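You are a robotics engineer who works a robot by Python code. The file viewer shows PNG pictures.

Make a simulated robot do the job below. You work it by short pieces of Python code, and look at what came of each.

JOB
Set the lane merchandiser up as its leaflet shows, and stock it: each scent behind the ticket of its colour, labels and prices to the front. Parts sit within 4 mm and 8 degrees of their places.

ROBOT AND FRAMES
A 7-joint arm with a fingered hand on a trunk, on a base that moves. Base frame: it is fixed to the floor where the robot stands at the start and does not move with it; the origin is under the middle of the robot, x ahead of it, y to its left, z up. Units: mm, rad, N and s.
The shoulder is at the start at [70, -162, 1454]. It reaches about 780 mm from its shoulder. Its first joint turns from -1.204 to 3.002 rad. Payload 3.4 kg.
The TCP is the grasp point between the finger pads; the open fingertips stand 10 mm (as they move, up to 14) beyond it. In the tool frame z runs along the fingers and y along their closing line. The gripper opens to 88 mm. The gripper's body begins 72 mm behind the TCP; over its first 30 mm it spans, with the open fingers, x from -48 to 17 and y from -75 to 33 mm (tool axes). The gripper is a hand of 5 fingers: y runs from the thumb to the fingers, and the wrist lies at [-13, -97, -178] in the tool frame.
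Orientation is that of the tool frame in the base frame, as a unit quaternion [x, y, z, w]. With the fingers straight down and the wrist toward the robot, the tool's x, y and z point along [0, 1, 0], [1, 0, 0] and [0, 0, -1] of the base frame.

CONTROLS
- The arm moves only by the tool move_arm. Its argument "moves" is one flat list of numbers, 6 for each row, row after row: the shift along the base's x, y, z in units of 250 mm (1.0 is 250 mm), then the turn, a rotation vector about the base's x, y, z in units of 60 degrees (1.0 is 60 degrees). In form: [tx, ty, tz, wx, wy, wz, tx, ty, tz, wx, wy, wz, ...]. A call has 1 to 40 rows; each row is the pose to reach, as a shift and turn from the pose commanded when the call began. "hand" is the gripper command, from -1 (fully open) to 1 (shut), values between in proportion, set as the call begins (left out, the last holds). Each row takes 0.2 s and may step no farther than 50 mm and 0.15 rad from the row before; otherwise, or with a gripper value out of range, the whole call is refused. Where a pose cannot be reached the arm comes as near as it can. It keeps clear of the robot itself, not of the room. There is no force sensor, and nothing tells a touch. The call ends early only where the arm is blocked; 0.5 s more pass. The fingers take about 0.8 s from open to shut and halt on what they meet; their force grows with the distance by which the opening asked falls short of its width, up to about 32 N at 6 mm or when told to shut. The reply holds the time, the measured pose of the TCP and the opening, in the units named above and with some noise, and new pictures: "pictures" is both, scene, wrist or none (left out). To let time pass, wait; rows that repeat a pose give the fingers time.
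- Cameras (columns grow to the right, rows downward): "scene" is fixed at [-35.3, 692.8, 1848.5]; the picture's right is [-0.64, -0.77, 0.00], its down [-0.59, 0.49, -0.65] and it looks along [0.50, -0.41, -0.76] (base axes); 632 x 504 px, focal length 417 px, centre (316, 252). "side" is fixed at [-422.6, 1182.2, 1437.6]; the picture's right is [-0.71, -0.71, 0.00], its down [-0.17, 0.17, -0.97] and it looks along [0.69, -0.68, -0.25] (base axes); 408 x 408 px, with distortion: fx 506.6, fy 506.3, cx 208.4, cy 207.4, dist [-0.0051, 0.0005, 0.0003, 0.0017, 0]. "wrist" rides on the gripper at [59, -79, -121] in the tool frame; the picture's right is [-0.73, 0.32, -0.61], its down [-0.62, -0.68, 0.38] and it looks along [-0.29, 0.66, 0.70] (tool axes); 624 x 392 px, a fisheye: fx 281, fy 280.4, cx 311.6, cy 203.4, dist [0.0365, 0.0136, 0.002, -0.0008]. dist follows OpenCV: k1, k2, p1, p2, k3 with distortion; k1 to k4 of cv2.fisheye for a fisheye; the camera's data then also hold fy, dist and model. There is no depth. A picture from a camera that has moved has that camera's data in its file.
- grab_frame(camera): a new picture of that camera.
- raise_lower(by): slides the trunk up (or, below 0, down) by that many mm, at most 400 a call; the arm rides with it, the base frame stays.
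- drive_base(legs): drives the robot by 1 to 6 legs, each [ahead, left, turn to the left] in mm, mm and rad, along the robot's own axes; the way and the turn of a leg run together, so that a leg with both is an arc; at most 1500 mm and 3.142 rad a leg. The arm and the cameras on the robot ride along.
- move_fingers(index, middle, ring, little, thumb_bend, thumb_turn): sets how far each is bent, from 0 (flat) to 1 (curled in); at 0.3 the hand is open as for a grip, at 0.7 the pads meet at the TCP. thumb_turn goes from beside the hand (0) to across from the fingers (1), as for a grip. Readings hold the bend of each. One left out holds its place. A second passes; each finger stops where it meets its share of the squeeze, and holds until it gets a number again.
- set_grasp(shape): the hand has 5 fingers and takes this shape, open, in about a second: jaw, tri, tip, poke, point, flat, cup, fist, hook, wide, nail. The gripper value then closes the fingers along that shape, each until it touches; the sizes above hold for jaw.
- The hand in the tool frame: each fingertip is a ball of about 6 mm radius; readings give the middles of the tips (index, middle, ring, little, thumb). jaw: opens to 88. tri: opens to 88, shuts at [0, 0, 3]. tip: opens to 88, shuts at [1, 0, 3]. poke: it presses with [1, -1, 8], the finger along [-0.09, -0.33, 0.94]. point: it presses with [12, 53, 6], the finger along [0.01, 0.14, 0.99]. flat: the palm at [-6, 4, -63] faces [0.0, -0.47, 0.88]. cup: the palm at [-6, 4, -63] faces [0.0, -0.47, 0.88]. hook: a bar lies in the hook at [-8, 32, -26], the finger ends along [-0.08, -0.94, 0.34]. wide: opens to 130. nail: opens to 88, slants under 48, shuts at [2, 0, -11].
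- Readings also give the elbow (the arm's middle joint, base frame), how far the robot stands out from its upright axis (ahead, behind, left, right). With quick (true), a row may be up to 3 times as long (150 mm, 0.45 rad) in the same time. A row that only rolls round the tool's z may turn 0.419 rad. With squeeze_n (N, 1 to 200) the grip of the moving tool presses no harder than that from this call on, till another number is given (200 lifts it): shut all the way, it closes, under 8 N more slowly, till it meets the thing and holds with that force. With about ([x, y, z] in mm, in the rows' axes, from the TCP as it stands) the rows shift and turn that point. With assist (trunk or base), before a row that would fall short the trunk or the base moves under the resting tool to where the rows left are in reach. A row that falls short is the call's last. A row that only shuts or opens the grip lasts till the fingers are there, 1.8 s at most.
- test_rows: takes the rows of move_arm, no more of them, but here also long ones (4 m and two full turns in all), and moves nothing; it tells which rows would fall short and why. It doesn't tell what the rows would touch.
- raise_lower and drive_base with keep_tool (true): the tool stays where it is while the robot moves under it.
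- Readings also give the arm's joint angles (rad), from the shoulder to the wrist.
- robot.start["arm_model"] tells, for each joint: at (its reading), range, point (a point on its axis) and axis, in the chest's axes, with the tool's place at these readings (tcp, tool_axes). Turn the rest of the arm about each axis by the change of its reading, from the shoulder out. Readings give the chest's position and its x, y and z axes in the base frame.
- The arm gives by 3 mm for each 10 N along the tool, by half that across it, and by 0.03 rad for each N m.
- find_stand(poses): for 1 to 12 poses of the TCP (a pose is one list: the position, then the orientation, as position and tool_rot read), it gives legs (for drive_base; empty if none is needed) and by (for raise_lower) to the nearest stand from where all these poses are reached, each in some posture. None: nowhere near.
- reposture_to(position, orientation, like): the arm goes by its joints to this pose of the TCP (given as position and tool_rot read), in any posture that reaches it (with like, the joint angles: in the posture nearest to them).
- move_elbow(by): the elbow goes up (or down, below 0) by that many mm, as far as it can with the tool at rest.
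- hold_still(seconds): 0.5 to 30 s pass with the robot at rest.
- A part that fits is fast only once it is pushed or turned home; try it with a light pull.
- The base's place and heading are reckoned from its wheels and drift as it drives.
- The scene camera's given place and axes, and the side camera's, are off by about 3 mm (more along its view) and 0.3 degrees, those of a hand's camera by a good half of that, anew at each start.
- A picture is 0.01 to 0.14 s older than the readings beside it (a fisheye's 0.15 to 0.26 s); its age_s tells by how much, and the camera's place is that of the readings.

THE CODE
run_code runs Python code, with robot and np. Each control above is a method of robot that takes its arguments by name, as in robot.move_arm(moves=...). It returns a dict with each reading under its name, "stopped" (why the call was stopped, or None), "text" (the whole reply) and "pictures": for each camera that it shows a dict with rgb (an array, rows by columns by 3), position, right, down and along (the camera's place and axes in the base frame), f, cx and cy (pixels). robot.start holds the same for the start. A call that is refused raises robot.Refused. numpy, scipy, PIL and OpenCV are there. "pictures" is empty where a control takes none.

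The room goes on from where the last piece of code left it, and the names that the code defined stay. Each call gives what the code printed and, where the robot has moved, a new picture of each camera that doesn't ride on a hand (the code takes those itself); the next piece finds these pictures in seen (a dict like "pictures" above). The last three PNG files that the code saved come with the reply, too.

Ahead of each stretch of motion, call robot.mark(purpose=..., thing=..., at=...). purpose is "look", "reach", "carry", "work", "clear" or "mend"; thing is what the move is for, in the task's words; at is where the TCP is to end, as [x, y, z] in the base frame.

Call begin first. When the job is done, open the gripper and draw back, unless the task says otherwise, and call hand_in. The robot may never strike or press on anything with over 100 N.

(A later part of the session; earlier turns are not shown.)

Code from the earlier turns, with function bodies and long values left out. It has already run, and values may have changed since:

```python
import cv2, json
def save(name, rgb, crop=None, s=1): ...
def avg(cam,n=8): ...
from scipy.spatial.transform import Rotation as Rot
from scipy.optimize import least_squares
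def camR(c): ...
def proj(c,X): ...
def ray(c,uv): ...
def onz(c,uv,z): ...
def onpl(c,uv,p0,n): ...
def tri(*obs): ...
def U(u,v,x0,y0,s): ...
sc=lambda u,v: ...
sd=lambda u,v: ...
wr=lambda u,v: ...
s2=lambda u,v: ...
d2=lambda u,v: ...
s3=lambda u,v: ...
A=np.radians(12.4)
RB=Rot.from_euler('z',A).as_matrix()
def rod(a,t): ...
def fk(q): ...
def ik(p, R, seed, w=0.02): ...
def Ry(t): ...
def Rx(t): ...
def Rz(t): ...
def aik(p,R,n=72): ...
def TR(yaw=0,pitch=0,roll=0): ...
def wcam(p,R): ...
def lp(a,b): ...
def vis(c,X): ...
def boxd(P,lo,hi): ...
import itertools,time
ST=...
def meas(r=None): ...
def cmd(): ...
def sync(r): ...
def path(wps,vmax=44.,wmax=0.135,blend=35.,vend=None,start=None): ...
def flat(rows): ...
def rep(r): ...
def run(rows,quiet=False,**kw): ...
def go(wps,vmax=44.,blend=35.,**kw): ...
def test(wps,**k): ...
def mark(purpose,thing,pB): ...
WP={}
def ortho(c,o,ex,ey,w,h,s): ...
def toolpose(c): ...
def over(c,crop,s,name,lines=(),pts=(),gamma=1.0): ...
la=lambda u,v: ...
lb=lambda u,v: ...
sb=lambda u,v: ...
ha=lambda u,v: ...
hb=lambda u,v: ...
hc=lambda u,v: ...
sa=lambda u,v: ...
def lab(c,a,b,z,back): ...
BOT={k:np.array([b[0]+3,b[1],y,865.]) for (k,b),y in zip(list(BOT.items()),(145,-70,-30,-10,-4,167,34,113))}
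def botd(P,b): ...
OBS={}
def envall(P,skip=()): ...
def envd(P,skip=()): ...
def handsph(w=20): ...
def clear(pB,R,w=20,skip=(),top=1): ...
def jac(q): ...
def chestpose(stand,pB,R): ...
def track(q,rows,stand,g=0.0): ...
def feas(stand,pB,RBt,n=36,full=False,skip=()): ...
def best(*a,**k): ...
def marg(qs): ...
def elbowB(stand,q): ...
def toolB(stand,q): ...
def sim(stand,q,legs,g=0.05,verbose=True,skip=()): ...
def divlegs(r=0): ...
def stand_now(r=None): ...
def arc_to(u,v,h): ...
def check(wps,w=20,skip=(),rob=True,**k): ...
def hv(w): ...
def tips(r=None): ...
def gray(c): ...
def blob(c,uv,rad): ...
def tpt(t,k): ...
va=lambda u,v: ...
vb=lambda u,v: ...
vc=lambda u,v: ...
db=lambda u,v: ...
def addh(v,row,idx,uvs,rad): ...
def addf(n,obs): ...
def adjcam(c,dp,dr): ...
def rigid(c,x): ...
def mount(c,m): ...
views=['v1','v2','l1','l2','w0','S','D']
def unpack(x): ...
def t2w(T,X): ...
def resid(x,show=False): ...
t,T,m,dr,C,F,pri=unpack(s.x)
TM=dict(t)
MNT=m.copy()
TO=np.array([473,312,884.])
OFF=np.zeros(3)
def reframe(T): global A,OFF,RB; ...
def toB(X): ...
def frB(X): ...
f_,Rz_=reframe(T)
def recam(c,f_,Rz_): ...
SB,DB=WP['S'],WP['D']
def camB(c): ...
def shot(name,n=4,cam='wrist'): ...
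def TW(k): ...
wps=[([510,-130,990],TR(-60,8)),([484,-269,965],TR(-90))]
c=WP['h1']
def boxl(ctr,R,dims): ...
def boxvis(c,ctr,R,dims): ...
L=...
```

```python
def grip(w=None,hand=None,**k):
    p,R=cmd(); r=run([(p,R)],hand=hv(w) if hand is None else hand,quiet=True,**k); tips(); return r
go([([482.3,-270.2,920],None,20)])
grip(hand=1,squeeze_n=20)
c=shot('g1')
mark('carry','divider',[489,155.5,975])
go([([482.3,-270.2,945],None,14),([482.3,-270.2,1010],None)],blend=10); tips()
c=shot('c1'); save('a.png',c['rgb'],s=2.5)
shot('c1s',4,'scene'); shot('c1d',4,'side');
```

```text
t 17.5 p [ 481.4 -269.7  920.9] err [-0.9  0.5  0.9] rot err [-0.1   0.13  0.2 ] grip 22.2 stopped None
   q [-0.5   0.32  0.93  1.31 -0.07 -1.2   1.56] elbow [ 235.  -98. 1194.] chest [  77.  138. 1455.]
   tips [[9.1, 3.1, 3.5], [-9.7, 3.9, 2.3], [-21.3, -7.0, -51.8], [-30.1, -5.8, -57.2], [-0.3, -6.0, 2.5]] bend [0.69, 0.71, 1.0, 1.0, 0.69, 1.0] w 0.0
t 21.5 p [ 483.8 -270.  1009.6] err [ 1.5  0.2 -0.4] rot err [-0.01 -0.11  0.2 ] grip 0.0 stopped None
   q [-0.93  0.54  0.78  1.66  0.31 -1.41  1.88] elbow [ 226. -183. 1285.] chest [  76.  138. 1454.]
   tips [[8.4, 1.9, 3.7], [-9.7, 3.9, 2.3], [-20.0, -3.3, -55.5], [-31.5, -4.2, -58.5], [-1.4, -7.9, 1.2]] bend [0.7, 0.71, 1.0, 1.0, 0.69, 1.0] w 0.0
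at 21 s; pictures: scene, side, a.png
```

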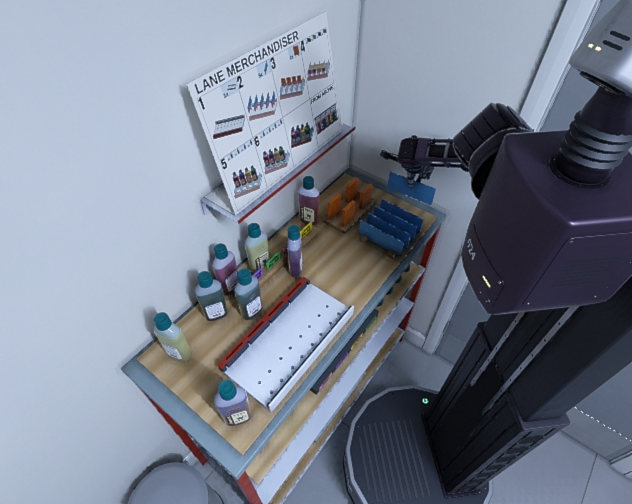

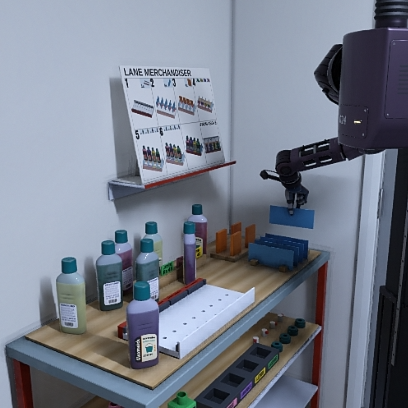

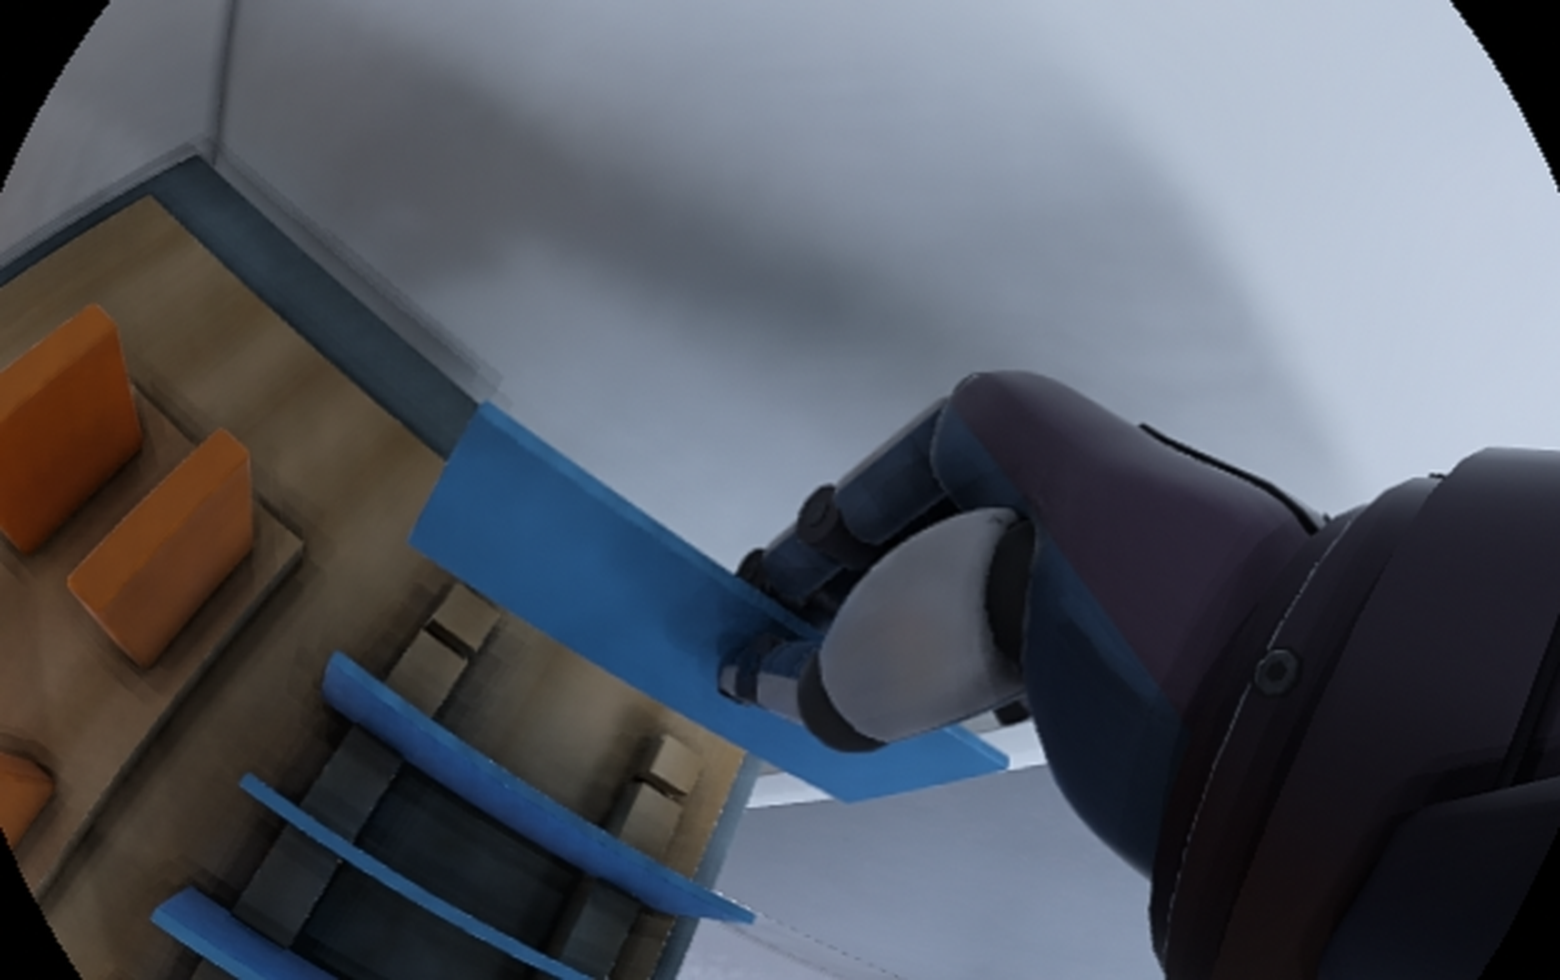

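```python
HM=np.zeros((392,624),np.uint8)
cv2.fillPoly(HM,[np.array([lb(*a) for a in [(725,570),(800,490),(935,390),(985,362),(1060,370),(1150,415),(1320,500),(1480,440),(1560,440),(1560,980),(1140,980),(1130,870),(1025,735),(985,735),(940,725),(870,762),(820,752),(790,728),(715,705),(708,660),(750,625),(790,622)]]).round().astype(np.int32)],1)
HM=cv2.dilate(HM,np.ones((3,3),np.uint8))
def edgepts(c,segs,rng=3.,step=4.,mask=None,minc=6.,occ=None,trim=2.5):
    """segs: list of (a,b[,id]); returns list of (seg index, t, uv found, normal, strength)"""
    img=c['rgb'].astype(np.float32); out=[]; H,W=img.shape[:2]
    ss=np.arange(-rng-1,rng+1.01,.25)
    for i,sg in enumerate(segs):
        a,b=np.array(sg[0],float),np.array(sg[1],float); uvs=proj(c,np.linspace(a,b,9)); Lp=np.linalg.norm(np.diff(uvs,axis=0),axis=1).sum()
        if Lp<2*trim: ts=[.5] if Lp>3 else []
        else: ts=np.linspace(trim/Lp,1-trim/Lp,max(int(Lp/step),1)+1)
        for t_ in ts:
            X=a+(b-a)*t_; u0=proj(c,X); tg=proj(c,X+(b-a)*1e-3)-u0; tg/=np.linalg.norm(tg); n=np.array([-tg[1],tg[0]])
            if not(5<u0[0]<W-6 and 5<u0[1]<H-6): continue
            if c.get('model')=='fisheye' and np.hypot(u0[0]-311.6,u0[1]-203.4)>332: continue
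            if mask is not None and mask[int(round(u0[1])),int(round(u0[0]))]: continue
            if occ is not None and occ(X): continue
            P=u0+ss[:,None,None]*n+np.array([-1,0,1])[None,:,None]*tg
            I=cv2.remap(img,P[...,0].astype(np.float32),P[...,1].astype(np.float32),cv2.INTER_CUBIC).mean(1)
            g=np.linalg.norm(I[8:]-I[:-8],axis=1); sm=ss[4:-4]
            k=int(np.argmax(g*np.exp(-.5*(sm/(rng*1.2))**2)))
            while 0<k<len(g)-1 and max(g[k-1],g[k+1])>g[k]: k+=1 if g[k+1]>g[k-1] else -1
            if k==0 or k==len(g)-1 or g[k]<minc: continue
            dk=.5*(g[k-1]-g[k+1])/(g[k-1]-2*g[k]+g[k+1]-1e-9)
            out.append((i,t_,u0+n*(sm[k]+dk*.25),n,g[k]))
    return out
def fitmodel(cams,model,x0,sig,rngs=(4,2.5,1.5),masks=None,occ=None,minc=8,show=True,step=4.):
    """model(x,c,ref)->list of segs (same list for the same ref)"""
    x=np.array(x0,float); x0=np.array(x0,float); sig=np.array(sig,float)
    for rng in rngs:
        ref=x.copy(); E=[]
        for j,c in enumerate(cams):
            e=edgepts(c,model(x,c,ref),rng,step=step,mask=(masks[j] if masks else None),occ=(lambda X,c=c:occ(c,X)) if occ else None,minc=minc)
            if e: E.append((c,np.array([a[0] for a in e]),np.array([a[1] for a in e]),np.array([a[2] for a in e]),np.array([a[3] for a in e]),np.array([a[4] for a in e])))
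        def f(y,raw=False):
            rs=[]
            for c,i,t_,uv,n,g in E:
                S_=np.array([s[:2] for s in model(y,c,ref)],float)[i]; X=S_[:,0]+(S_[:,1]-S_[:,0])*t_[:,None]
                r_=((proj(c,X)-uv)*n).sum(1); rs.append(r_ if raw else r_/.35*np.minimum(g/25,1))
            return rs if raw else np.concatenate(rs+[(y-x0)/sig])
        s=least_squares(f,x,loss='cauchy',x_scale=sig); x=s.x
    sd_=np.sqrt(np.diag(np.linalg.pinv(s.jac.T@s.jac)))
    if show: print('   fit n',[len(r) for r in f(x,True)],'med|r|',[float(np.median(np.abs(r)).round(2)) for r in f(x,True)],'sd',sd_)
    return x
def boxsegs(ctr,R,dims,c,ctr0,R0,sil=False):
    out=[]
    for (a,b,_,_),(a0,b0,n1,n2) in zip(boxl(ctr,R,dims),boxl(ctr0,R0,dims)):
        d=c['position']-(a0+b0)/2; d=d/np.linalg.norm(d); f1,f2=d@n1>0,d@n2>0
        if (f1!=f2) or (f1 and f2 and not sil): out.append((a,b))
    return out
DD=np.array([151.5,4.,65.])
def held(x,tool):
    """x: centre (tool axes) and rotation vector in degrees"""
    p,R=tool; return p+R@x[:3],R@Rot.from_rotvec(np.radians(x[3:6])).as_matrix()
def heldfit(c,x0,dims,cams=None,free=False,sil=True,**k):
    cams=cams or [c]
    def model(x,cc,ref):
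        a,R=held(x,c['tool']); a0,R0=held(ref,c['tool']); return boxsegs(a,R,x[6:9] if free else dims,cc,a0,R0,sil)
    x=fitmodel(cams,model,list(x0[:6])+(list(dims) if free else []),[4,4,4,6,6,6]+([.01,.5,3] if free else []),masks=[HM if cc.get('model')=='fisheye' else None for cc in cams],**k)
    return x,model
def pnp(c,obs,x0,dims):
    def f(x):
        a,R=held(x,c['tool']); return np.concatenate([proj(c,a+R@(np.array(s)*dims/2))-uv for s,uv in obs]+[(x-x0)/20])
    s=least_squares(f,np.array(x0,float)); print('   pnp',s.x,np.abs(s.fun[:-6]).max().round(2)); return s.x
c=WP['c1']
x=pnp(c,[((1,1,-1),lb(489,402)),((1,-1,-1),lb(479,408)),((1,-1,1),lb(409,542)),((-1,-1,1),lb(848,802)),((-1,-1,-1),lb(1008,768))],[0,0,21,0,0,0],DD)
x,model=heldfit(c,x,DD,free=True); print(x)
over(c,(150,150,420,330),5.5,'a.png',lines=[list(s) for s in model(x,c,x)],gamma=.6);
over(WP['c1d'],(255,185,330,245),14,'b.png',lines=[list(s) for s in model(x,DB,x)],gamma=.7);
over(WP['c1s'],(375,160,450,220),14,'c.png',lines=[list(s) for s in model(x,SB,x)],gamma=.7);
```

```text
pnp [-1.13 -0.21 19.92  1.59 -0.84 -4.4 ] 1.75
   fit n [116] med|r| [0.07] sd [0.06 0.17 0.32 0.26 0.14 0.09 0.01 0.3  0.49]
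[ -0.5   -1.72  17.95   2.82  -0.21  -4.79 151.5    3.44  62.02]
at 21 s; pictures: a.png, b.png, c.png
```

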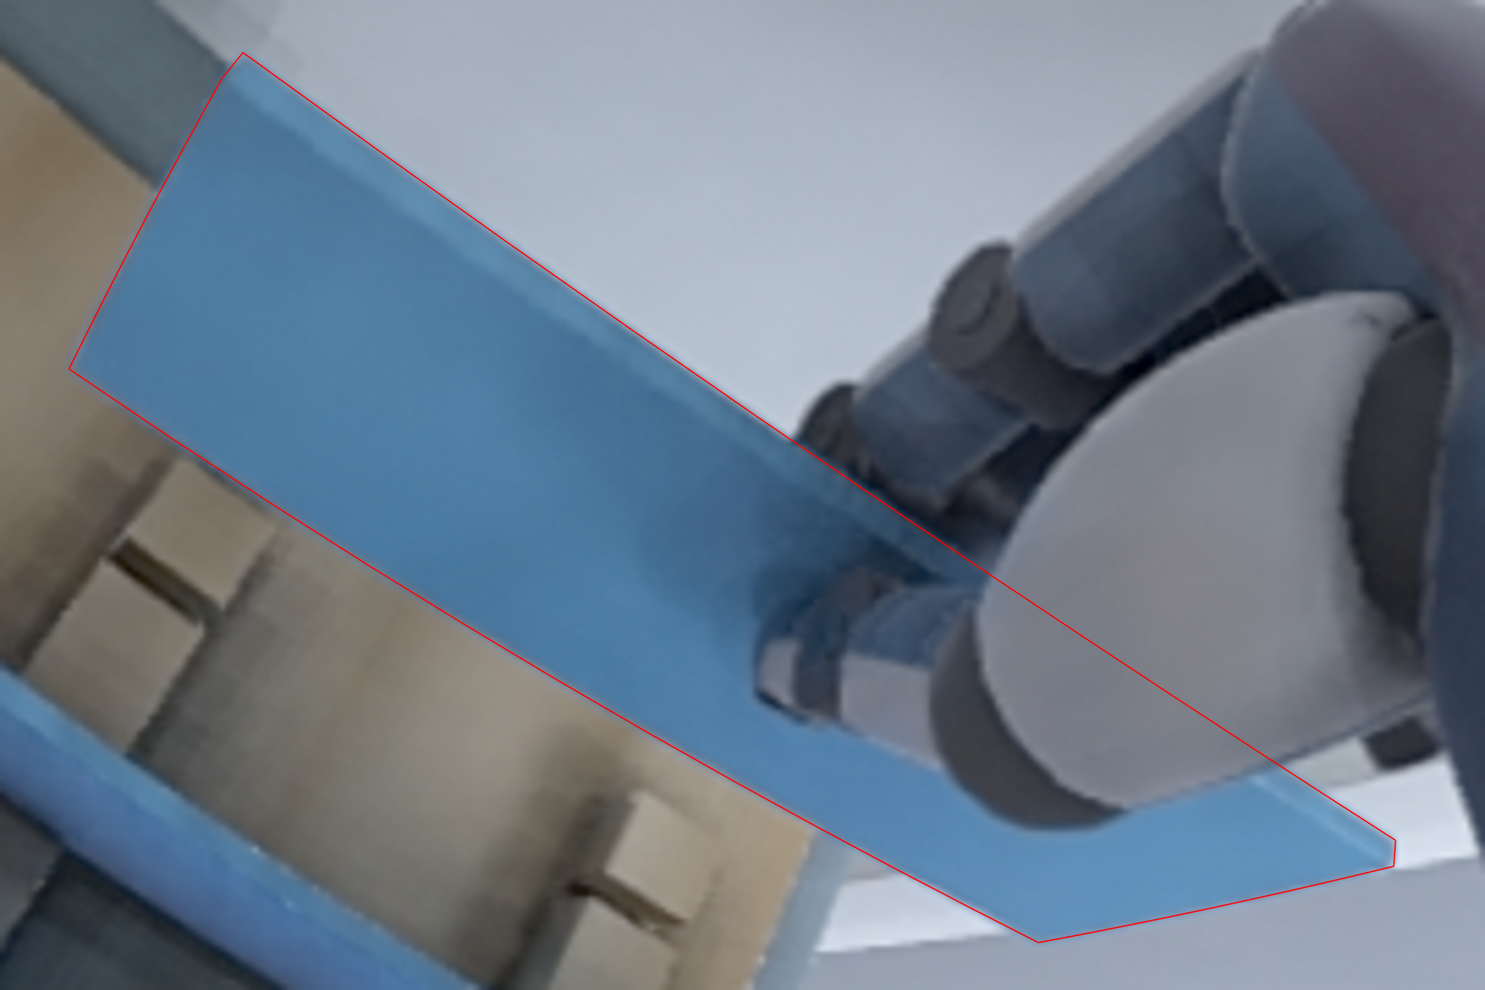

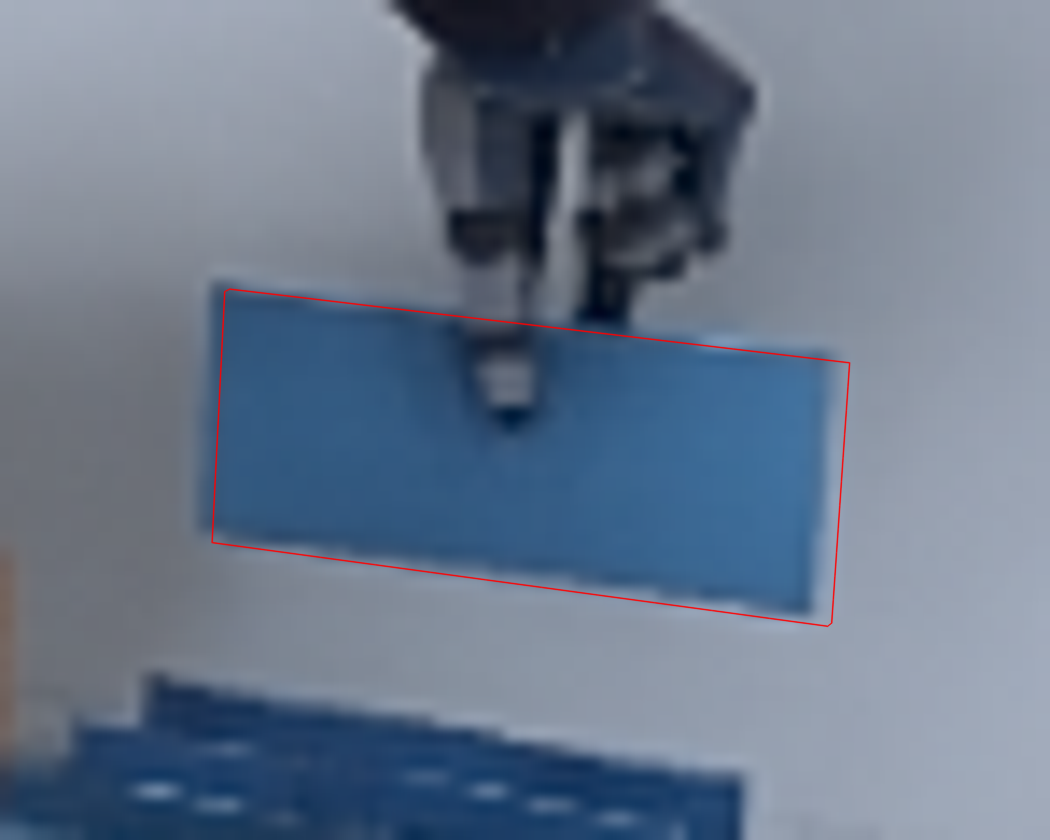

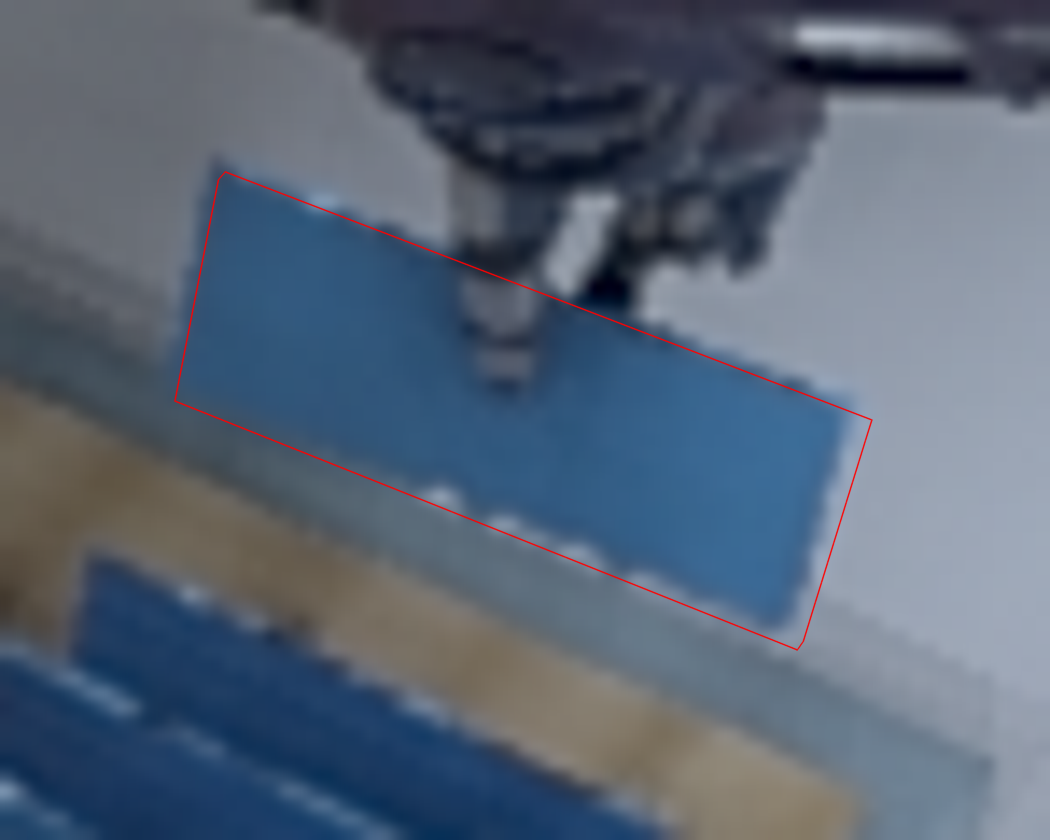

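```python
DD=np.array([151.,3.8,61.8])
x,model=heldfit(c,x[:6],DD); print(x); XH=x
def toolfor(xh,ctr,Robj):
    R=Robj@Rot.from_rotvec(np.radians(xh[3:6])).as_matrix().T; return np.array(ctr,float)-R@xh[:3],R
def slotc(i,gap): return np.array([TO[0]+(TM['a2']+TM['a5'])/2,TO[1]+(i-2)*TM['P'],TO[2]+gap+DD[2]/2])
pt,Rt=toolfor(XH,slotc(0,34),TR(90)); print(pt)
wps=[([505,-120,1010],TR(-15,5)),([495,60,990],TR(65)),(pt,Rt)]
check(wps,w=4)
```

```text
fit n [117] med|r| [0.08] sd [0.06 0.12 0.22 0.08 0.14 0.09]
[-0.3  -1.81 17.78  2.59 -0.26 -4.78]
[488.81 156.54 966.74]
rows 25 marg -0.02 j 1 q2min 0.46 qend [ 0.24  1.29 -1.27  1.78  0.27 -0.05  0.63] hand (61.2, 'purpleB') arm 165
   every row is in reach
at 21 s; pictures: scene, side
```

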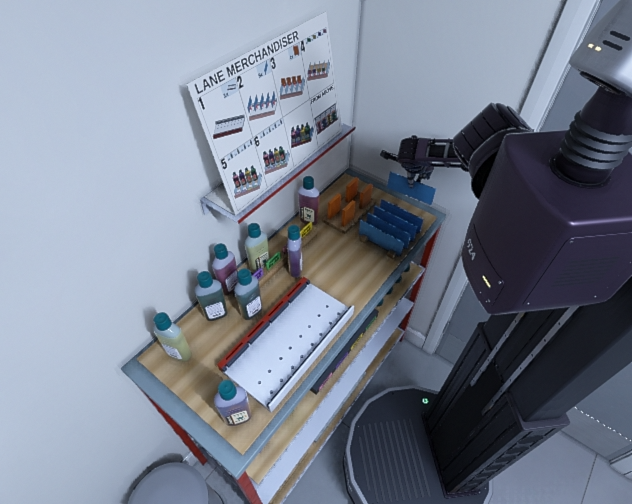

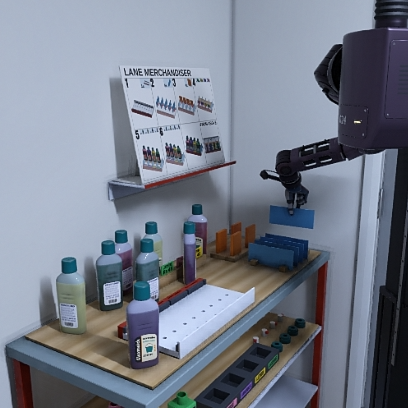

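```python
go(wps); tips()
c=shot('p1',6); shot('p1s',6,'scene'); shot('p1d',6,'side')
print(c['tool'][0]-cmd()[0],np.degrees(Rot.from_matrix(c['tool'][1]@cmd()[1].T).as_rotvec()))
XH,model=heldfit(c,XH,DD); print(XH)
def traylines(t,T=None):
    L=[]; P=lambda k:TO+np.array(tpt(t,k),float)
    for i in range(4): L.append([P(('tk',i,a,b)) for a,b in ((1,1),(1,-1),(-1,-1),(-1,1),(1,1))])
    for i in range(5):
        for s_ in (1,-1):
            L.append([P(('sl',i,s_,'a2','h')),P(('sl',i,s_,'a1','h')),P(('sl',i,s_,'a1',0))]); L.append([P(('sl',i,s_,'a5','h2')),P(('sl',i,s_,'a4','h2')),P(('sl',i,s_,'a4',0))])
    for a,h in (('a3','h'),('a2','h'),('a1',0),('a4',0),('a4','h2'),('a5','h3'),('a6','h3')): L.append([P(('end',1,a,h)),P(('end',0,a,h)),P(('end',-1,a,h))])
    L.append([P(('end',-1,a,h)) for a,h in (('a3','h'),('a1','h'),('a1',0),('a4',0),('a4','h2'),('a5','h2'),('a5','h3'),('a6','h3'))])
    for r_ in (0,1):
        for i in range(8): L.append([P(('hole',r_,i))+3.7*np.array([np.cos(a),np.sin(a),0]) for a in np.linspace(0,2*np.pi,9)])
    return [(l,(0,255,0)) for l in L]
over(c,(0,60,450,392),3.5,'a.png',lines=[list(s) for s in model(XH,c,XH)]+traylines(TM),gamma=.7);
over(WP['p1s'],(285,235,375,330),11,'b.png',lines=[list(s) for s in model(XH,SB,XH)]+traylines(TM),gamma=.7);
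```

```text
t 27.4 p [489.4 158.3 965.3] err [ 0.6  1.8 -1.5] rot err [0.12 0.27 0.04] grip 0.0 stopped None
   q [ 0.21  1.28 -1.23  1.78  0.49 -0.06  0.4 ] elbow [ 463. -107. 1346.] chest [  78.  139. 1453.]
   tips [[6.5, 1.4, 2.3], [-9.7, 3.9, 2.3], [-20.0, -3.3, -55.5], [-31.5, -4.2, -58.5], [-2.1, -5.6, 1.8]] bend [0.7, 0.71, 1.0, 1.0, 0.68, 1.0] w 0.0
[-0.17  0.6  -1.45] [0.05 0.38 0.05]
   fit n [114] med|r| [0.07] sd [0.05 0.11 0.21 0.09 0.14 0.09]
[-0.95 -1.46 17.99  4.07 -0.46 -5.3 ]
at 27 s; pictures: scene, side, a.png, b.png
```

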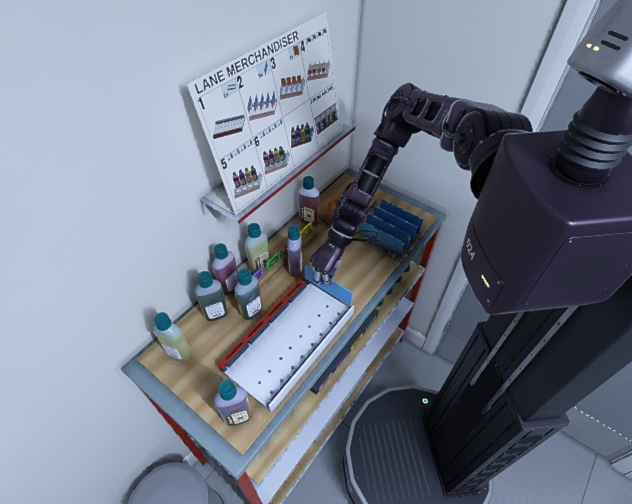

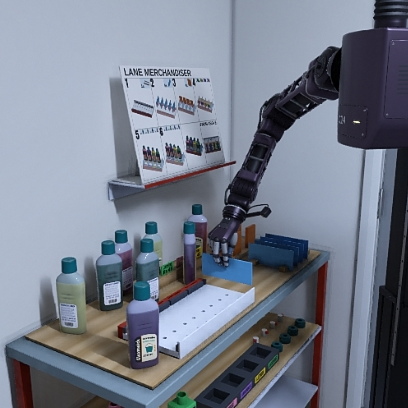

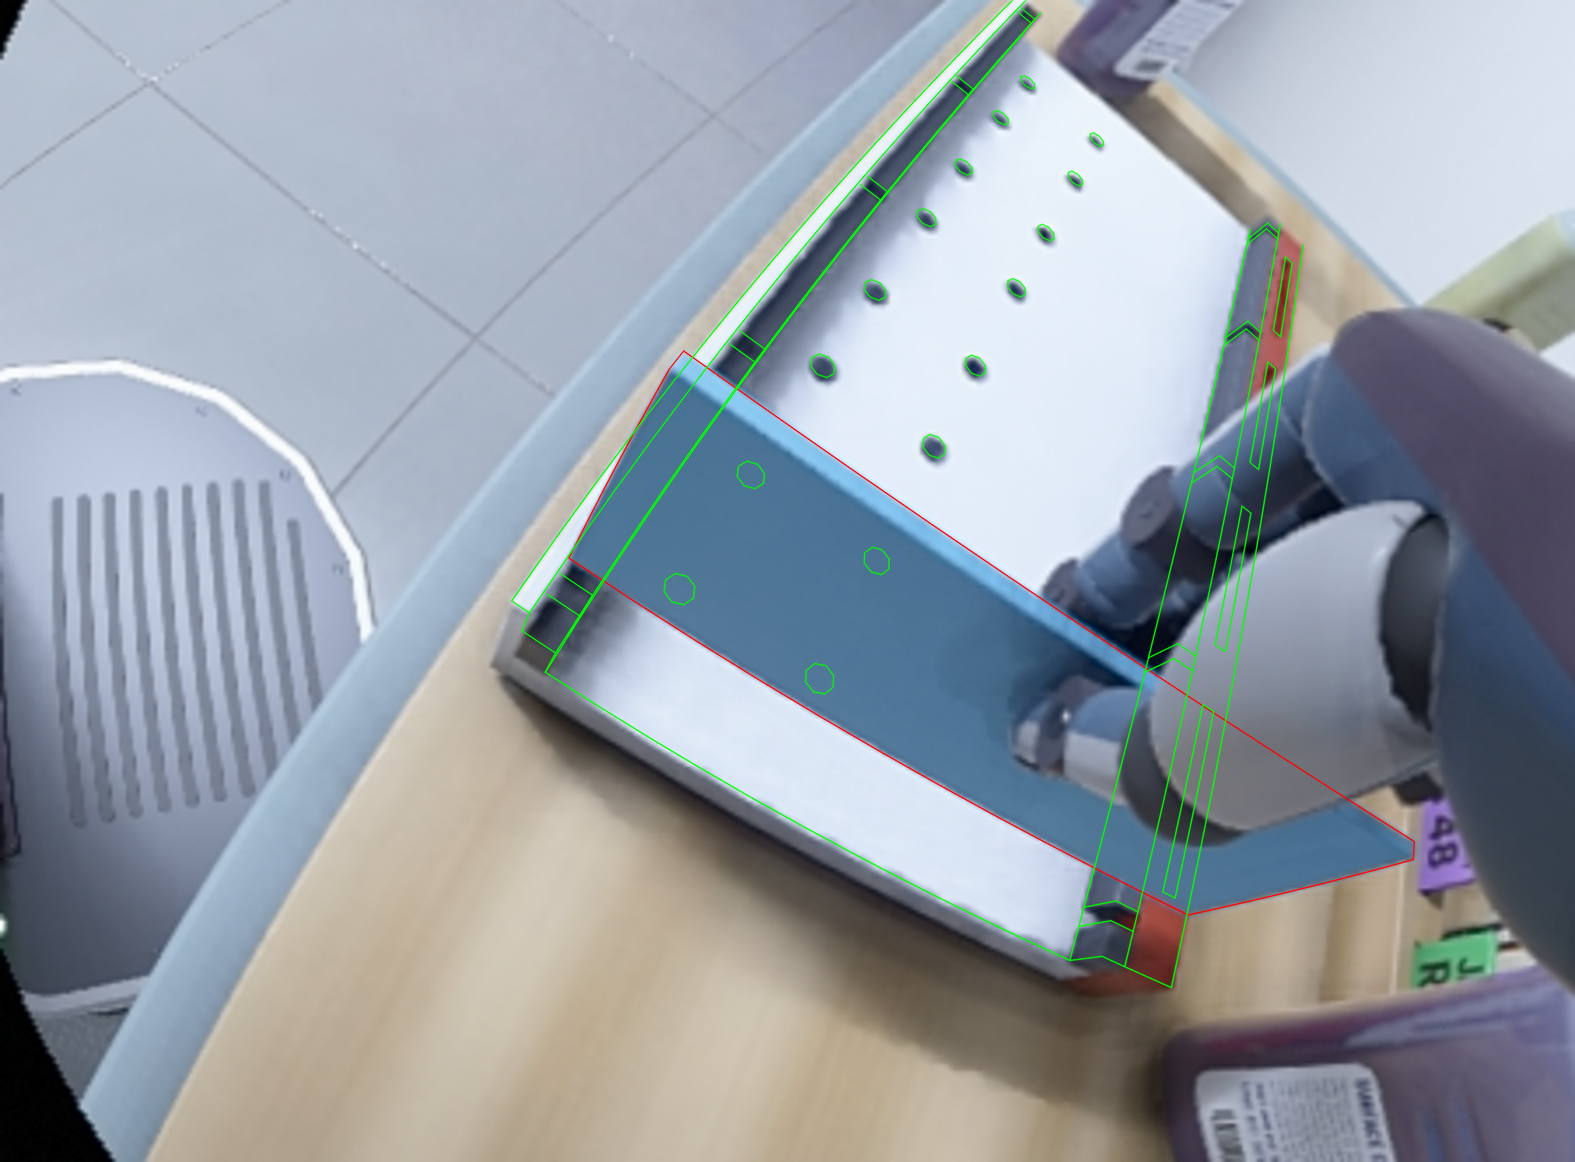

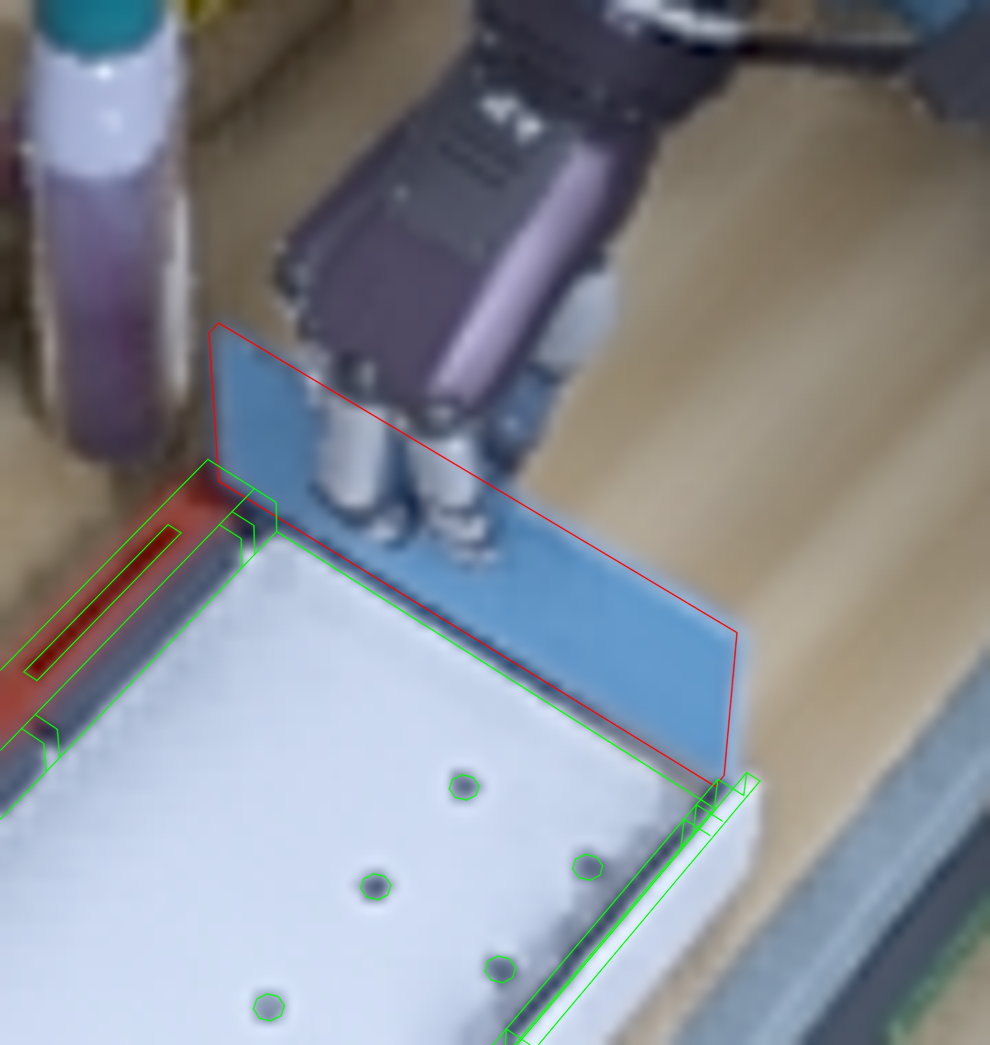

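```python
TM['hr']=3.7
def traysegs(t,cpos,holes=True):
    S=[]; P=lambda a,b,z:(t[a] if isinstance(a,str) else a,b,t[z] if isinstance(z,str) else z)
    cp=cpos-TO; L=t['L']; sl=[(i-2)*t['P'] for i in range(5)]; w=t['sw']/2
    spans=[(-L,sl[0]-w)]+[(sl[i]+w,sl[i+1]-w) for i in range(4)]+[(sl[4]+w,L)]
    S.append((P('a3',-L,'h'),P('a3',L,'h')))
    S.append((P('a5',-L,'h3'),P('a5',L,'h3'))) if cp[0]>-75 or True else None
    for b0,b1 in spans:
        S.append((P('a2',b0,'h'),P('a2',b1,'h')))
        S.append((P('a1',b0,0),P('a1',b1,0)) if cp[0]<85 else (P('a1',b0,'h'),P('a1',b1,'h')))
        for b in (b0,b1):
            S.append((P('a1',b,'h'),P('a2',b,'h')))
            if cp[0]>-58: S.append((P('a4',b,'h2'),P('a5',b,'h2')))
    for s_ in (1,-1):
        S.append((P(-45,s_*L,0),P(80,s_*L,0))); S.append((P('a2',s_*L,'h'),P('a3',s_*L,'h'))); S.append((P('a5',s_*L,'h3'),P('a6',s_*L,'h3')))
    for i in range(4):
        q=[tpt(t,('tk',i,a,b)) for a,b in ((1,1),(1,-1),(-1,-1),(-1,1),(1,1))]
        S+=[(q[j],q[j+1]) for j in range(4)]
    S=[(np.array(a,float),np.array(b,float),0) for a,b in S]
    if holes:
        an=np.linspace(0,2*np.pi,10,endpoint=False); E=np.stack([np.cos(an),np.sin(an),0*an],1); Tn=np.stack([-np.sin(an),np.cos(an),0*an],1)
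        for r_ in ((0,1) if cp[0]>-90 else (0,)):
            for i in range(8):
                o=np.array(tpt(t,('hole',r_,i)))
                S+=[(o+t['hr']*e-.1*tn,o+t['hr']*e+.1*tn,1) for e,tn in zip(E,Tn)]
    return S
def edgepts(c,segs,rng=3.,step=4.,mask=None,minc=6.,occ=None,trim=2.5):
    img=c['rgb'].astype(np.float32); out=[]; H,W=img.shape[:2]
    for i,sg in enumerate(segs):
        a,b=np.array(sg[0],float),np.array(sg[1],float); pt_=len(sg)>2 and sg[2]
        rg=min(rng,2.) if pt_ else rng; ss=np.arange(-rg-1,rg+1.01,.25)
        uvs=proj(c,np.linspace(a,b,9)); Lp=np.linalg.norm(np.diff(uvs,axis=0),axis=1).sum()
        if pt_: ts=[.5]
        elif Lp<2*trim+1: ts=[.5] if Lp>3.5 else []
        else: ts=np.linspace(trim/Lp,1-trim/Lp,max(int(Lp/step),1)+1)
        for t_ in ts:
            X=a+(b-a)*t_; u0=proj(c,X); tg=proj(c,X+(b-a)*1e-3)-u0; tg/=np.linalg.norm(tg); n=np.array([-tg[1],tg[0]])
            if not(5<u0[0]<W-6 and 5<u0[1]<H-6): continue
            if c.get('model')=='fisheye' and np.hypot(u0[0]-311.6,u0[1]-203.4)>332: continue
            if mask is not None and mask[int(round(u0[1])),int(round(u0[0]))]: continue
            if occ is not None and occ(X): continue
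            P=u0+ss[:,None,None]*n+(np.array([-.5,0,.5]) if pt_ else np.array([-1,0,1]))[None,:,None]*tg
            I=cv2.remap(img,P[...,0].astype(np.float32),P[...,1].astype(np.float32),cv2.INTER_CUBIC).mean(1)
            g=np.linalg.norm(I[8:]-I[:-8],axis=1); sm=ss[4:-4]
            k=int(np.argmax(g*np.exp(-.5*(sm/(rg*1.2))**2)))
            while 0<k<len(g)-1 and max(g[k-1],g[k+1])>g[k]: k+=1 if g[k+1]>g[k-1] else -1
            if k==0 or k==len(g)-1 or g[k]<minc: continue
            dk=.5*(g[k-1]-g[k+1])/(g[k-1]-2*g[k]+g[k+1]-1e-9)
            out.append((i,t_,u0+n*(sm[k]+dk*.25),n,g[k]))
    return out
def hitbox(o,X,ctr,R,dims,pad=1.5):
    a=R.T@(o-ctr); b=R.T@(X-ctr); d=b-a; h=np.array(dims)/2+pad
    with np.errstate(divide='ignore'):
        t1=(-h-a)/d; t2=(h-a)/d
    lo=np.minimum(t1,t2).max(); hi=np.maximum(t1,t2).min()
    return lo<hi and hi>0 and lo<1
PLACED=[]
def mkocc(c,extra=()):
    return lambda X:any(hitbox(c['position'],X,*b) for b in list(extra)+PLACED)
def pose6(e,X,o):
    return (X-o)@Rot.from_rotvec(np.radians(e[3:6])).as_matrix().T+o+e[:3]
HM22=HM.copy(); cv2.fillPoly(HM22,[np.array([lb(*a) for a in [(725,580),(830,420),(940,390),(900,800),(830,800),(685,740),(690,680)]]).round().astype(np.int32)],1)
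WP['p1']['occ']=[held(XH,WP['p1']['tool'])+(DD,)]
vs=['v1','v2','p1','l1']; cams=[WP[v] for v in vs]; tk2=list(TM)
def model(x,c,ref):
    j=[i for i,cc in enumerate(cams) if cc is c][0]; t=dict(zip(tk2,x)); e=x[len(tk2)+6*j:][:6]
    S=traysegs(t,c['position']); P=pose6(e,np.array([s[:2] for s in S])+TO,c['position'])
    return [(p[0],p[1],s[2]) for p,s in zip(P,S)]
t0=time.time()
x=fitmodel(cams,model,[TM[k] for k in tk2]+[0]*24,[1.]*len(tk2)+[.8,.8,.8,.15,.15,.15]*4,rngs=(2.5,1.5),masks=[HM22,HM22,HM,HM22],occ=lambda c,X:mkocc(c,c.get('occ',()))(X),step=6)
print(time.time()-t0); print({k:round(float(v),2) for k,v in zip(tk2,x)}); print(x[len(tk2):].reshape(-1,6))
c=WP['p1']; LL=[(list(s[:2]),(0,255,0)) for s in model(x,c,x) if not s[2]]
over(c,(130,140,230,260),10,'a.png',lines=LL,gamma=.5);over(c,(290,290,360,350),14,'b.png',lines=LL,gamma=.6);over(c,(130,140,230,260),10,'c.png',gamma=.5);
```

```text
fit n [402, 135, 265, 135] med|r| [0.08, 0.1, 0.15, 0.08] sd [0.13 0.05 0.11 0.16 0.19 0.21 0.19 0.17 0.2  0.08 0.29 0.26 1.   0.13 1.   0.2  1.24 0.03 0.37 0.21 0.41 0.04 0.09 0.02 0.51 0.46 0.46 0.11 0.14 0.06 0.42
 0.39 0.41 0.05 0.09 0.04 0.61 0.75 0.82 0.1  0.11 0.08]
9.850274562835693
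{'P': 78.24, 'hs': 18.03, 'dr': -37.54, 'a1': 84.05, 'a2': 92.05, 'a3': 107.48, 'h': 12.97, 'sw': 4.93, 'at': 99.75, 'tw': 4.66, 'tl': 57.3, 'L': 168.48, 'a4': -52.56, 'a5': -60.43, 'a6': -64.16, 'h2': 13.99, 'h3': 19.51, 'hr': 4.17}
[[ 0.12 -0.31 -0.06  0.05 -0.04  0.05]
 [ 0.3  -0.02  0.75  0.03  0.05 -0.01]
 [ 0.63 -0.15 -0.25 -0.13 -0.01 -0.04]
 [-0.03 -0.31 -0.43  0.08 -0.06 -0.08]]
at 27 s; pictures: a.png, b.png, c.png
```

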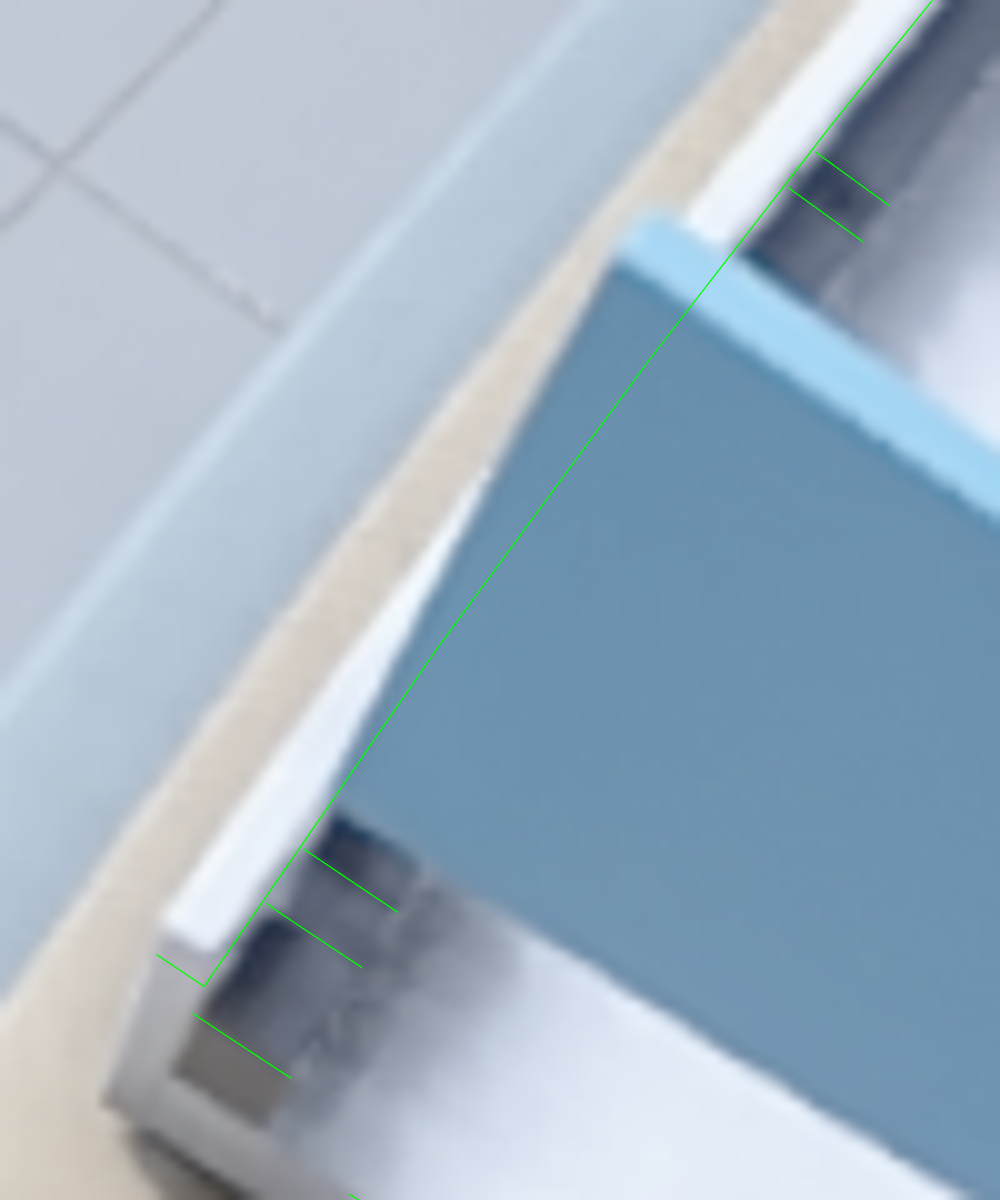

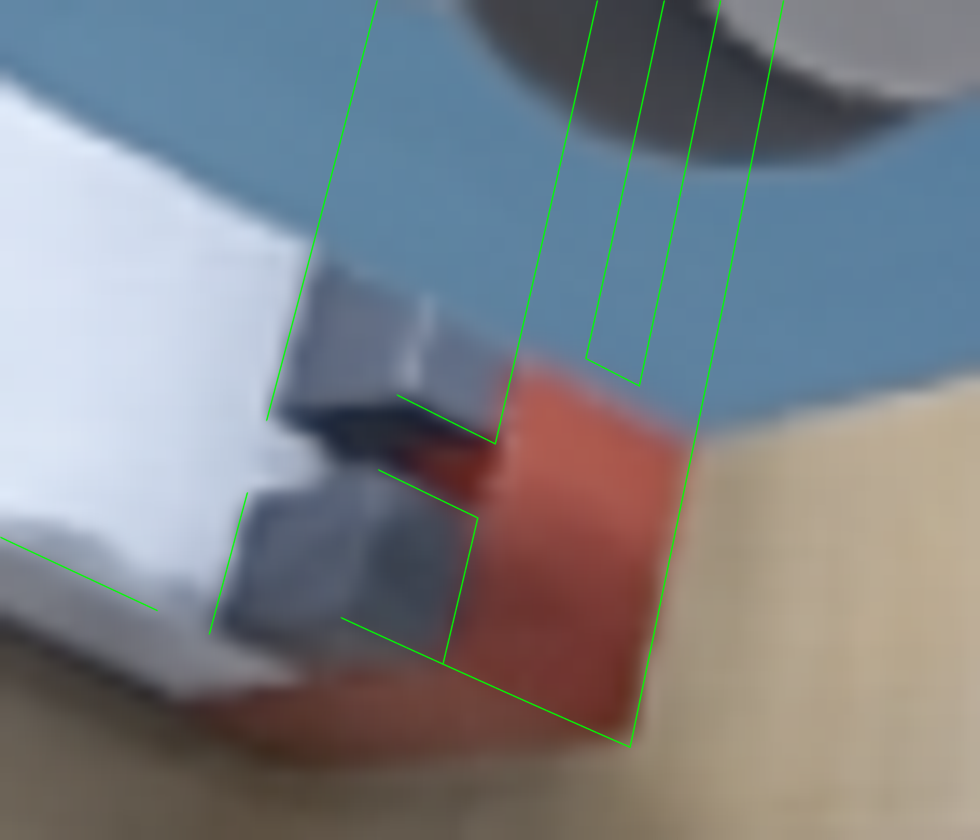

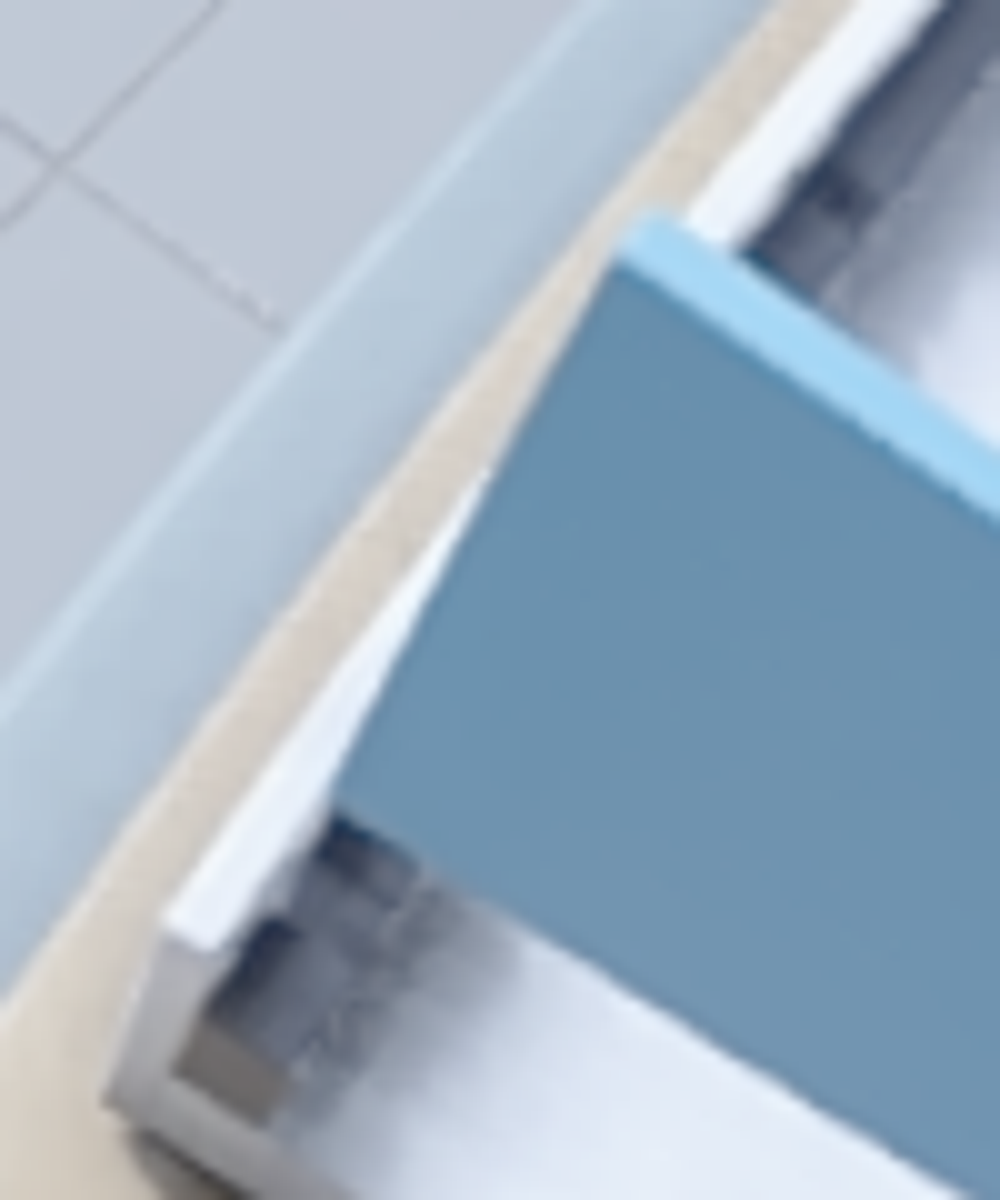

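```python
TM.update({k:float(v) for k,v in zip(tk2,x)}); TM.update(h3=24.,h2=13.5,h=13.2)
_ts=traysegs
def traysegs(t,cpos,holes=True):
    S=_ts(t,cpos,holes); cp=cpos-TO
    if cp[0]>-60:
        S[1]=(np.array([t['a5'],-t['L'],t['h2']]),np.array([t['a5'],t['L'],t['h2']]),0)
    return S
def locate(c,occ=(),mask=None,rngs=(3,1.5),sig=(2,2,2,.3,.3,.3),e0=None,show=True):
    """refines the wrist camera against the tray; returns the corrected camera"""
    S=traysegs(TM,c['position']); P0=np.array([s[:2] for s in S])+TO; o=c['position'].copy()
    def model(e,cc,ref):
        P=pose6(e,P0,o); return [(p[0],p[1],s[2]) for p,s in zip(P,S)]
    oc=mkocc(c,occ)
    e=fitmodel([c],model,np.zeros(6) if e0 is None else e0,sig,rngs=rngs,masks=[HM if mask is None else mask],occ=lambda cc,X:oc(X),step=6,show=show)
    Ri=Rot.from_rotvec(np.radians(e[3:])).as_matrix().T; d=dict(c); f=lambda X:Ri@(X-o-e[:3])+o
    d['position']=f(o)
    for k in ('right','down','along'): d[k]=Ri@c[k]
    if 'tool' in c: d['tool']=(f(c['tool'][0]),Ri@c['tool'][1])
    if show: print('   tray seen off by',e)
    d['e']=e
    return d
DD=np.array([151.4,3.9,62.])
def ends(ctr,R,dims):
    a=[ctr+R@np.array([s*dims[0]/2,0,dims[2]/2]) for s in (1,-1)]; return sorted(a,key=lambda p:p[0])
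def measure_div(name,i,pics=True):
    global XH
    c=shot(name,5); XH,mdl=heldfit(c,XH,DD); c2=locate(c,[held(XH,c['tool'])+(DD,)]); WP[name+'L']=c2
    ctr,R=held(XH,c2['tool']); e=ends(ctr,R,DD); sc_=slotc(i,0)
    print('   XH',XH,'| rear',e[0]-[TO[0]+TM['a5'],sc_[1],TO[2]],'front',e[1]-[TO[0]+TM['a2'],sc_[1],TO[2]],'lean',np.degrees(np.arcsin(R[1,2])).round(2),'| tool-cmd',c2['tool'][0]-cmd()[0])
    if pics: over(c2,(110,90,430,340),4.5,'a.png',lines=[[a,b] for a,b in boxsegs(ctr,R,DD,c2,ctr,R,True)]+traylines(TM),gamma=.7)
    return c2
def aim(c2,xh,ctr,Robj):
    """commanded pose that puts the held thing at ctr,Robj"""
    pt,Rt=toolfor(xh,ctr,Robj); p,R=c2['tool']; pc,Rc=c2['cmd']
    return pc+(pt-p),(Rt@R.T)@Rc
c2=measure_div('p1',0,False)
pt,Rt=aim(c2,XH,slotc(0,17)+[.8,0,0],TR(90)); print(pt-cmd()[0])
go([(pt+[0,0,12],Rt,10),(pt,Rt,8)],blend=4)
c2=measure_div('p2',0)
```

```text
fit n [113] med|r| [0.08] sd [0.06 0.12 0.24 0.09 0.15 0.1 ]
   fit n [268] med|r| [0.19] sd [0.4  0.13 0.31 0.05 0.08 0.04]
   tray seen off by [ 0.68 -0.1   0.11 -0.17  0.06 -0.04]
   XH [-1.1  -1.18 18.5   4.01 -0.47 -5.28] | rear [ 0.54  0.31 32.15] front [-0.54  1.89 31.74] lean -1.2 | tool-cmd [-0.77  1.09 -1.26]
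[  0.68  -2.13 -14.94]
t 28.3 p [489.5 156.5 951.7] err [ 0.   2.1 -0.1] rot err [0.25 0.01 0.29] grip 0.0 stopped None
   q [ 0.13  1.24 -1.16  1.72  0.46 -0.01  0.4 ] elbow [ 458. -107. 1332.] chest [  78.  140. 1453.]
   fit n [114] med|r| [0.1] sd [0.06 0.14 0.26 0.1  0.15 0.1 ]
   fit n [187] med|r| [0.23] sd [0.57 0.17 0.42 0.06 0.14 0.05]
   tray seen off by [ 3.77  1.17 -2.02 -0.2   0.41  0.03]
   XH [-0.63 -1.31 18.22  4.19  1.74 -5.6 ] | rear [-1.87 -0.81 21.19] front [-3.01  0.38 17.26] lean -0.16 | tool-cmd [-2.96  1.09  0.68]
at 28 s; pictures: scene, side, a.png
```

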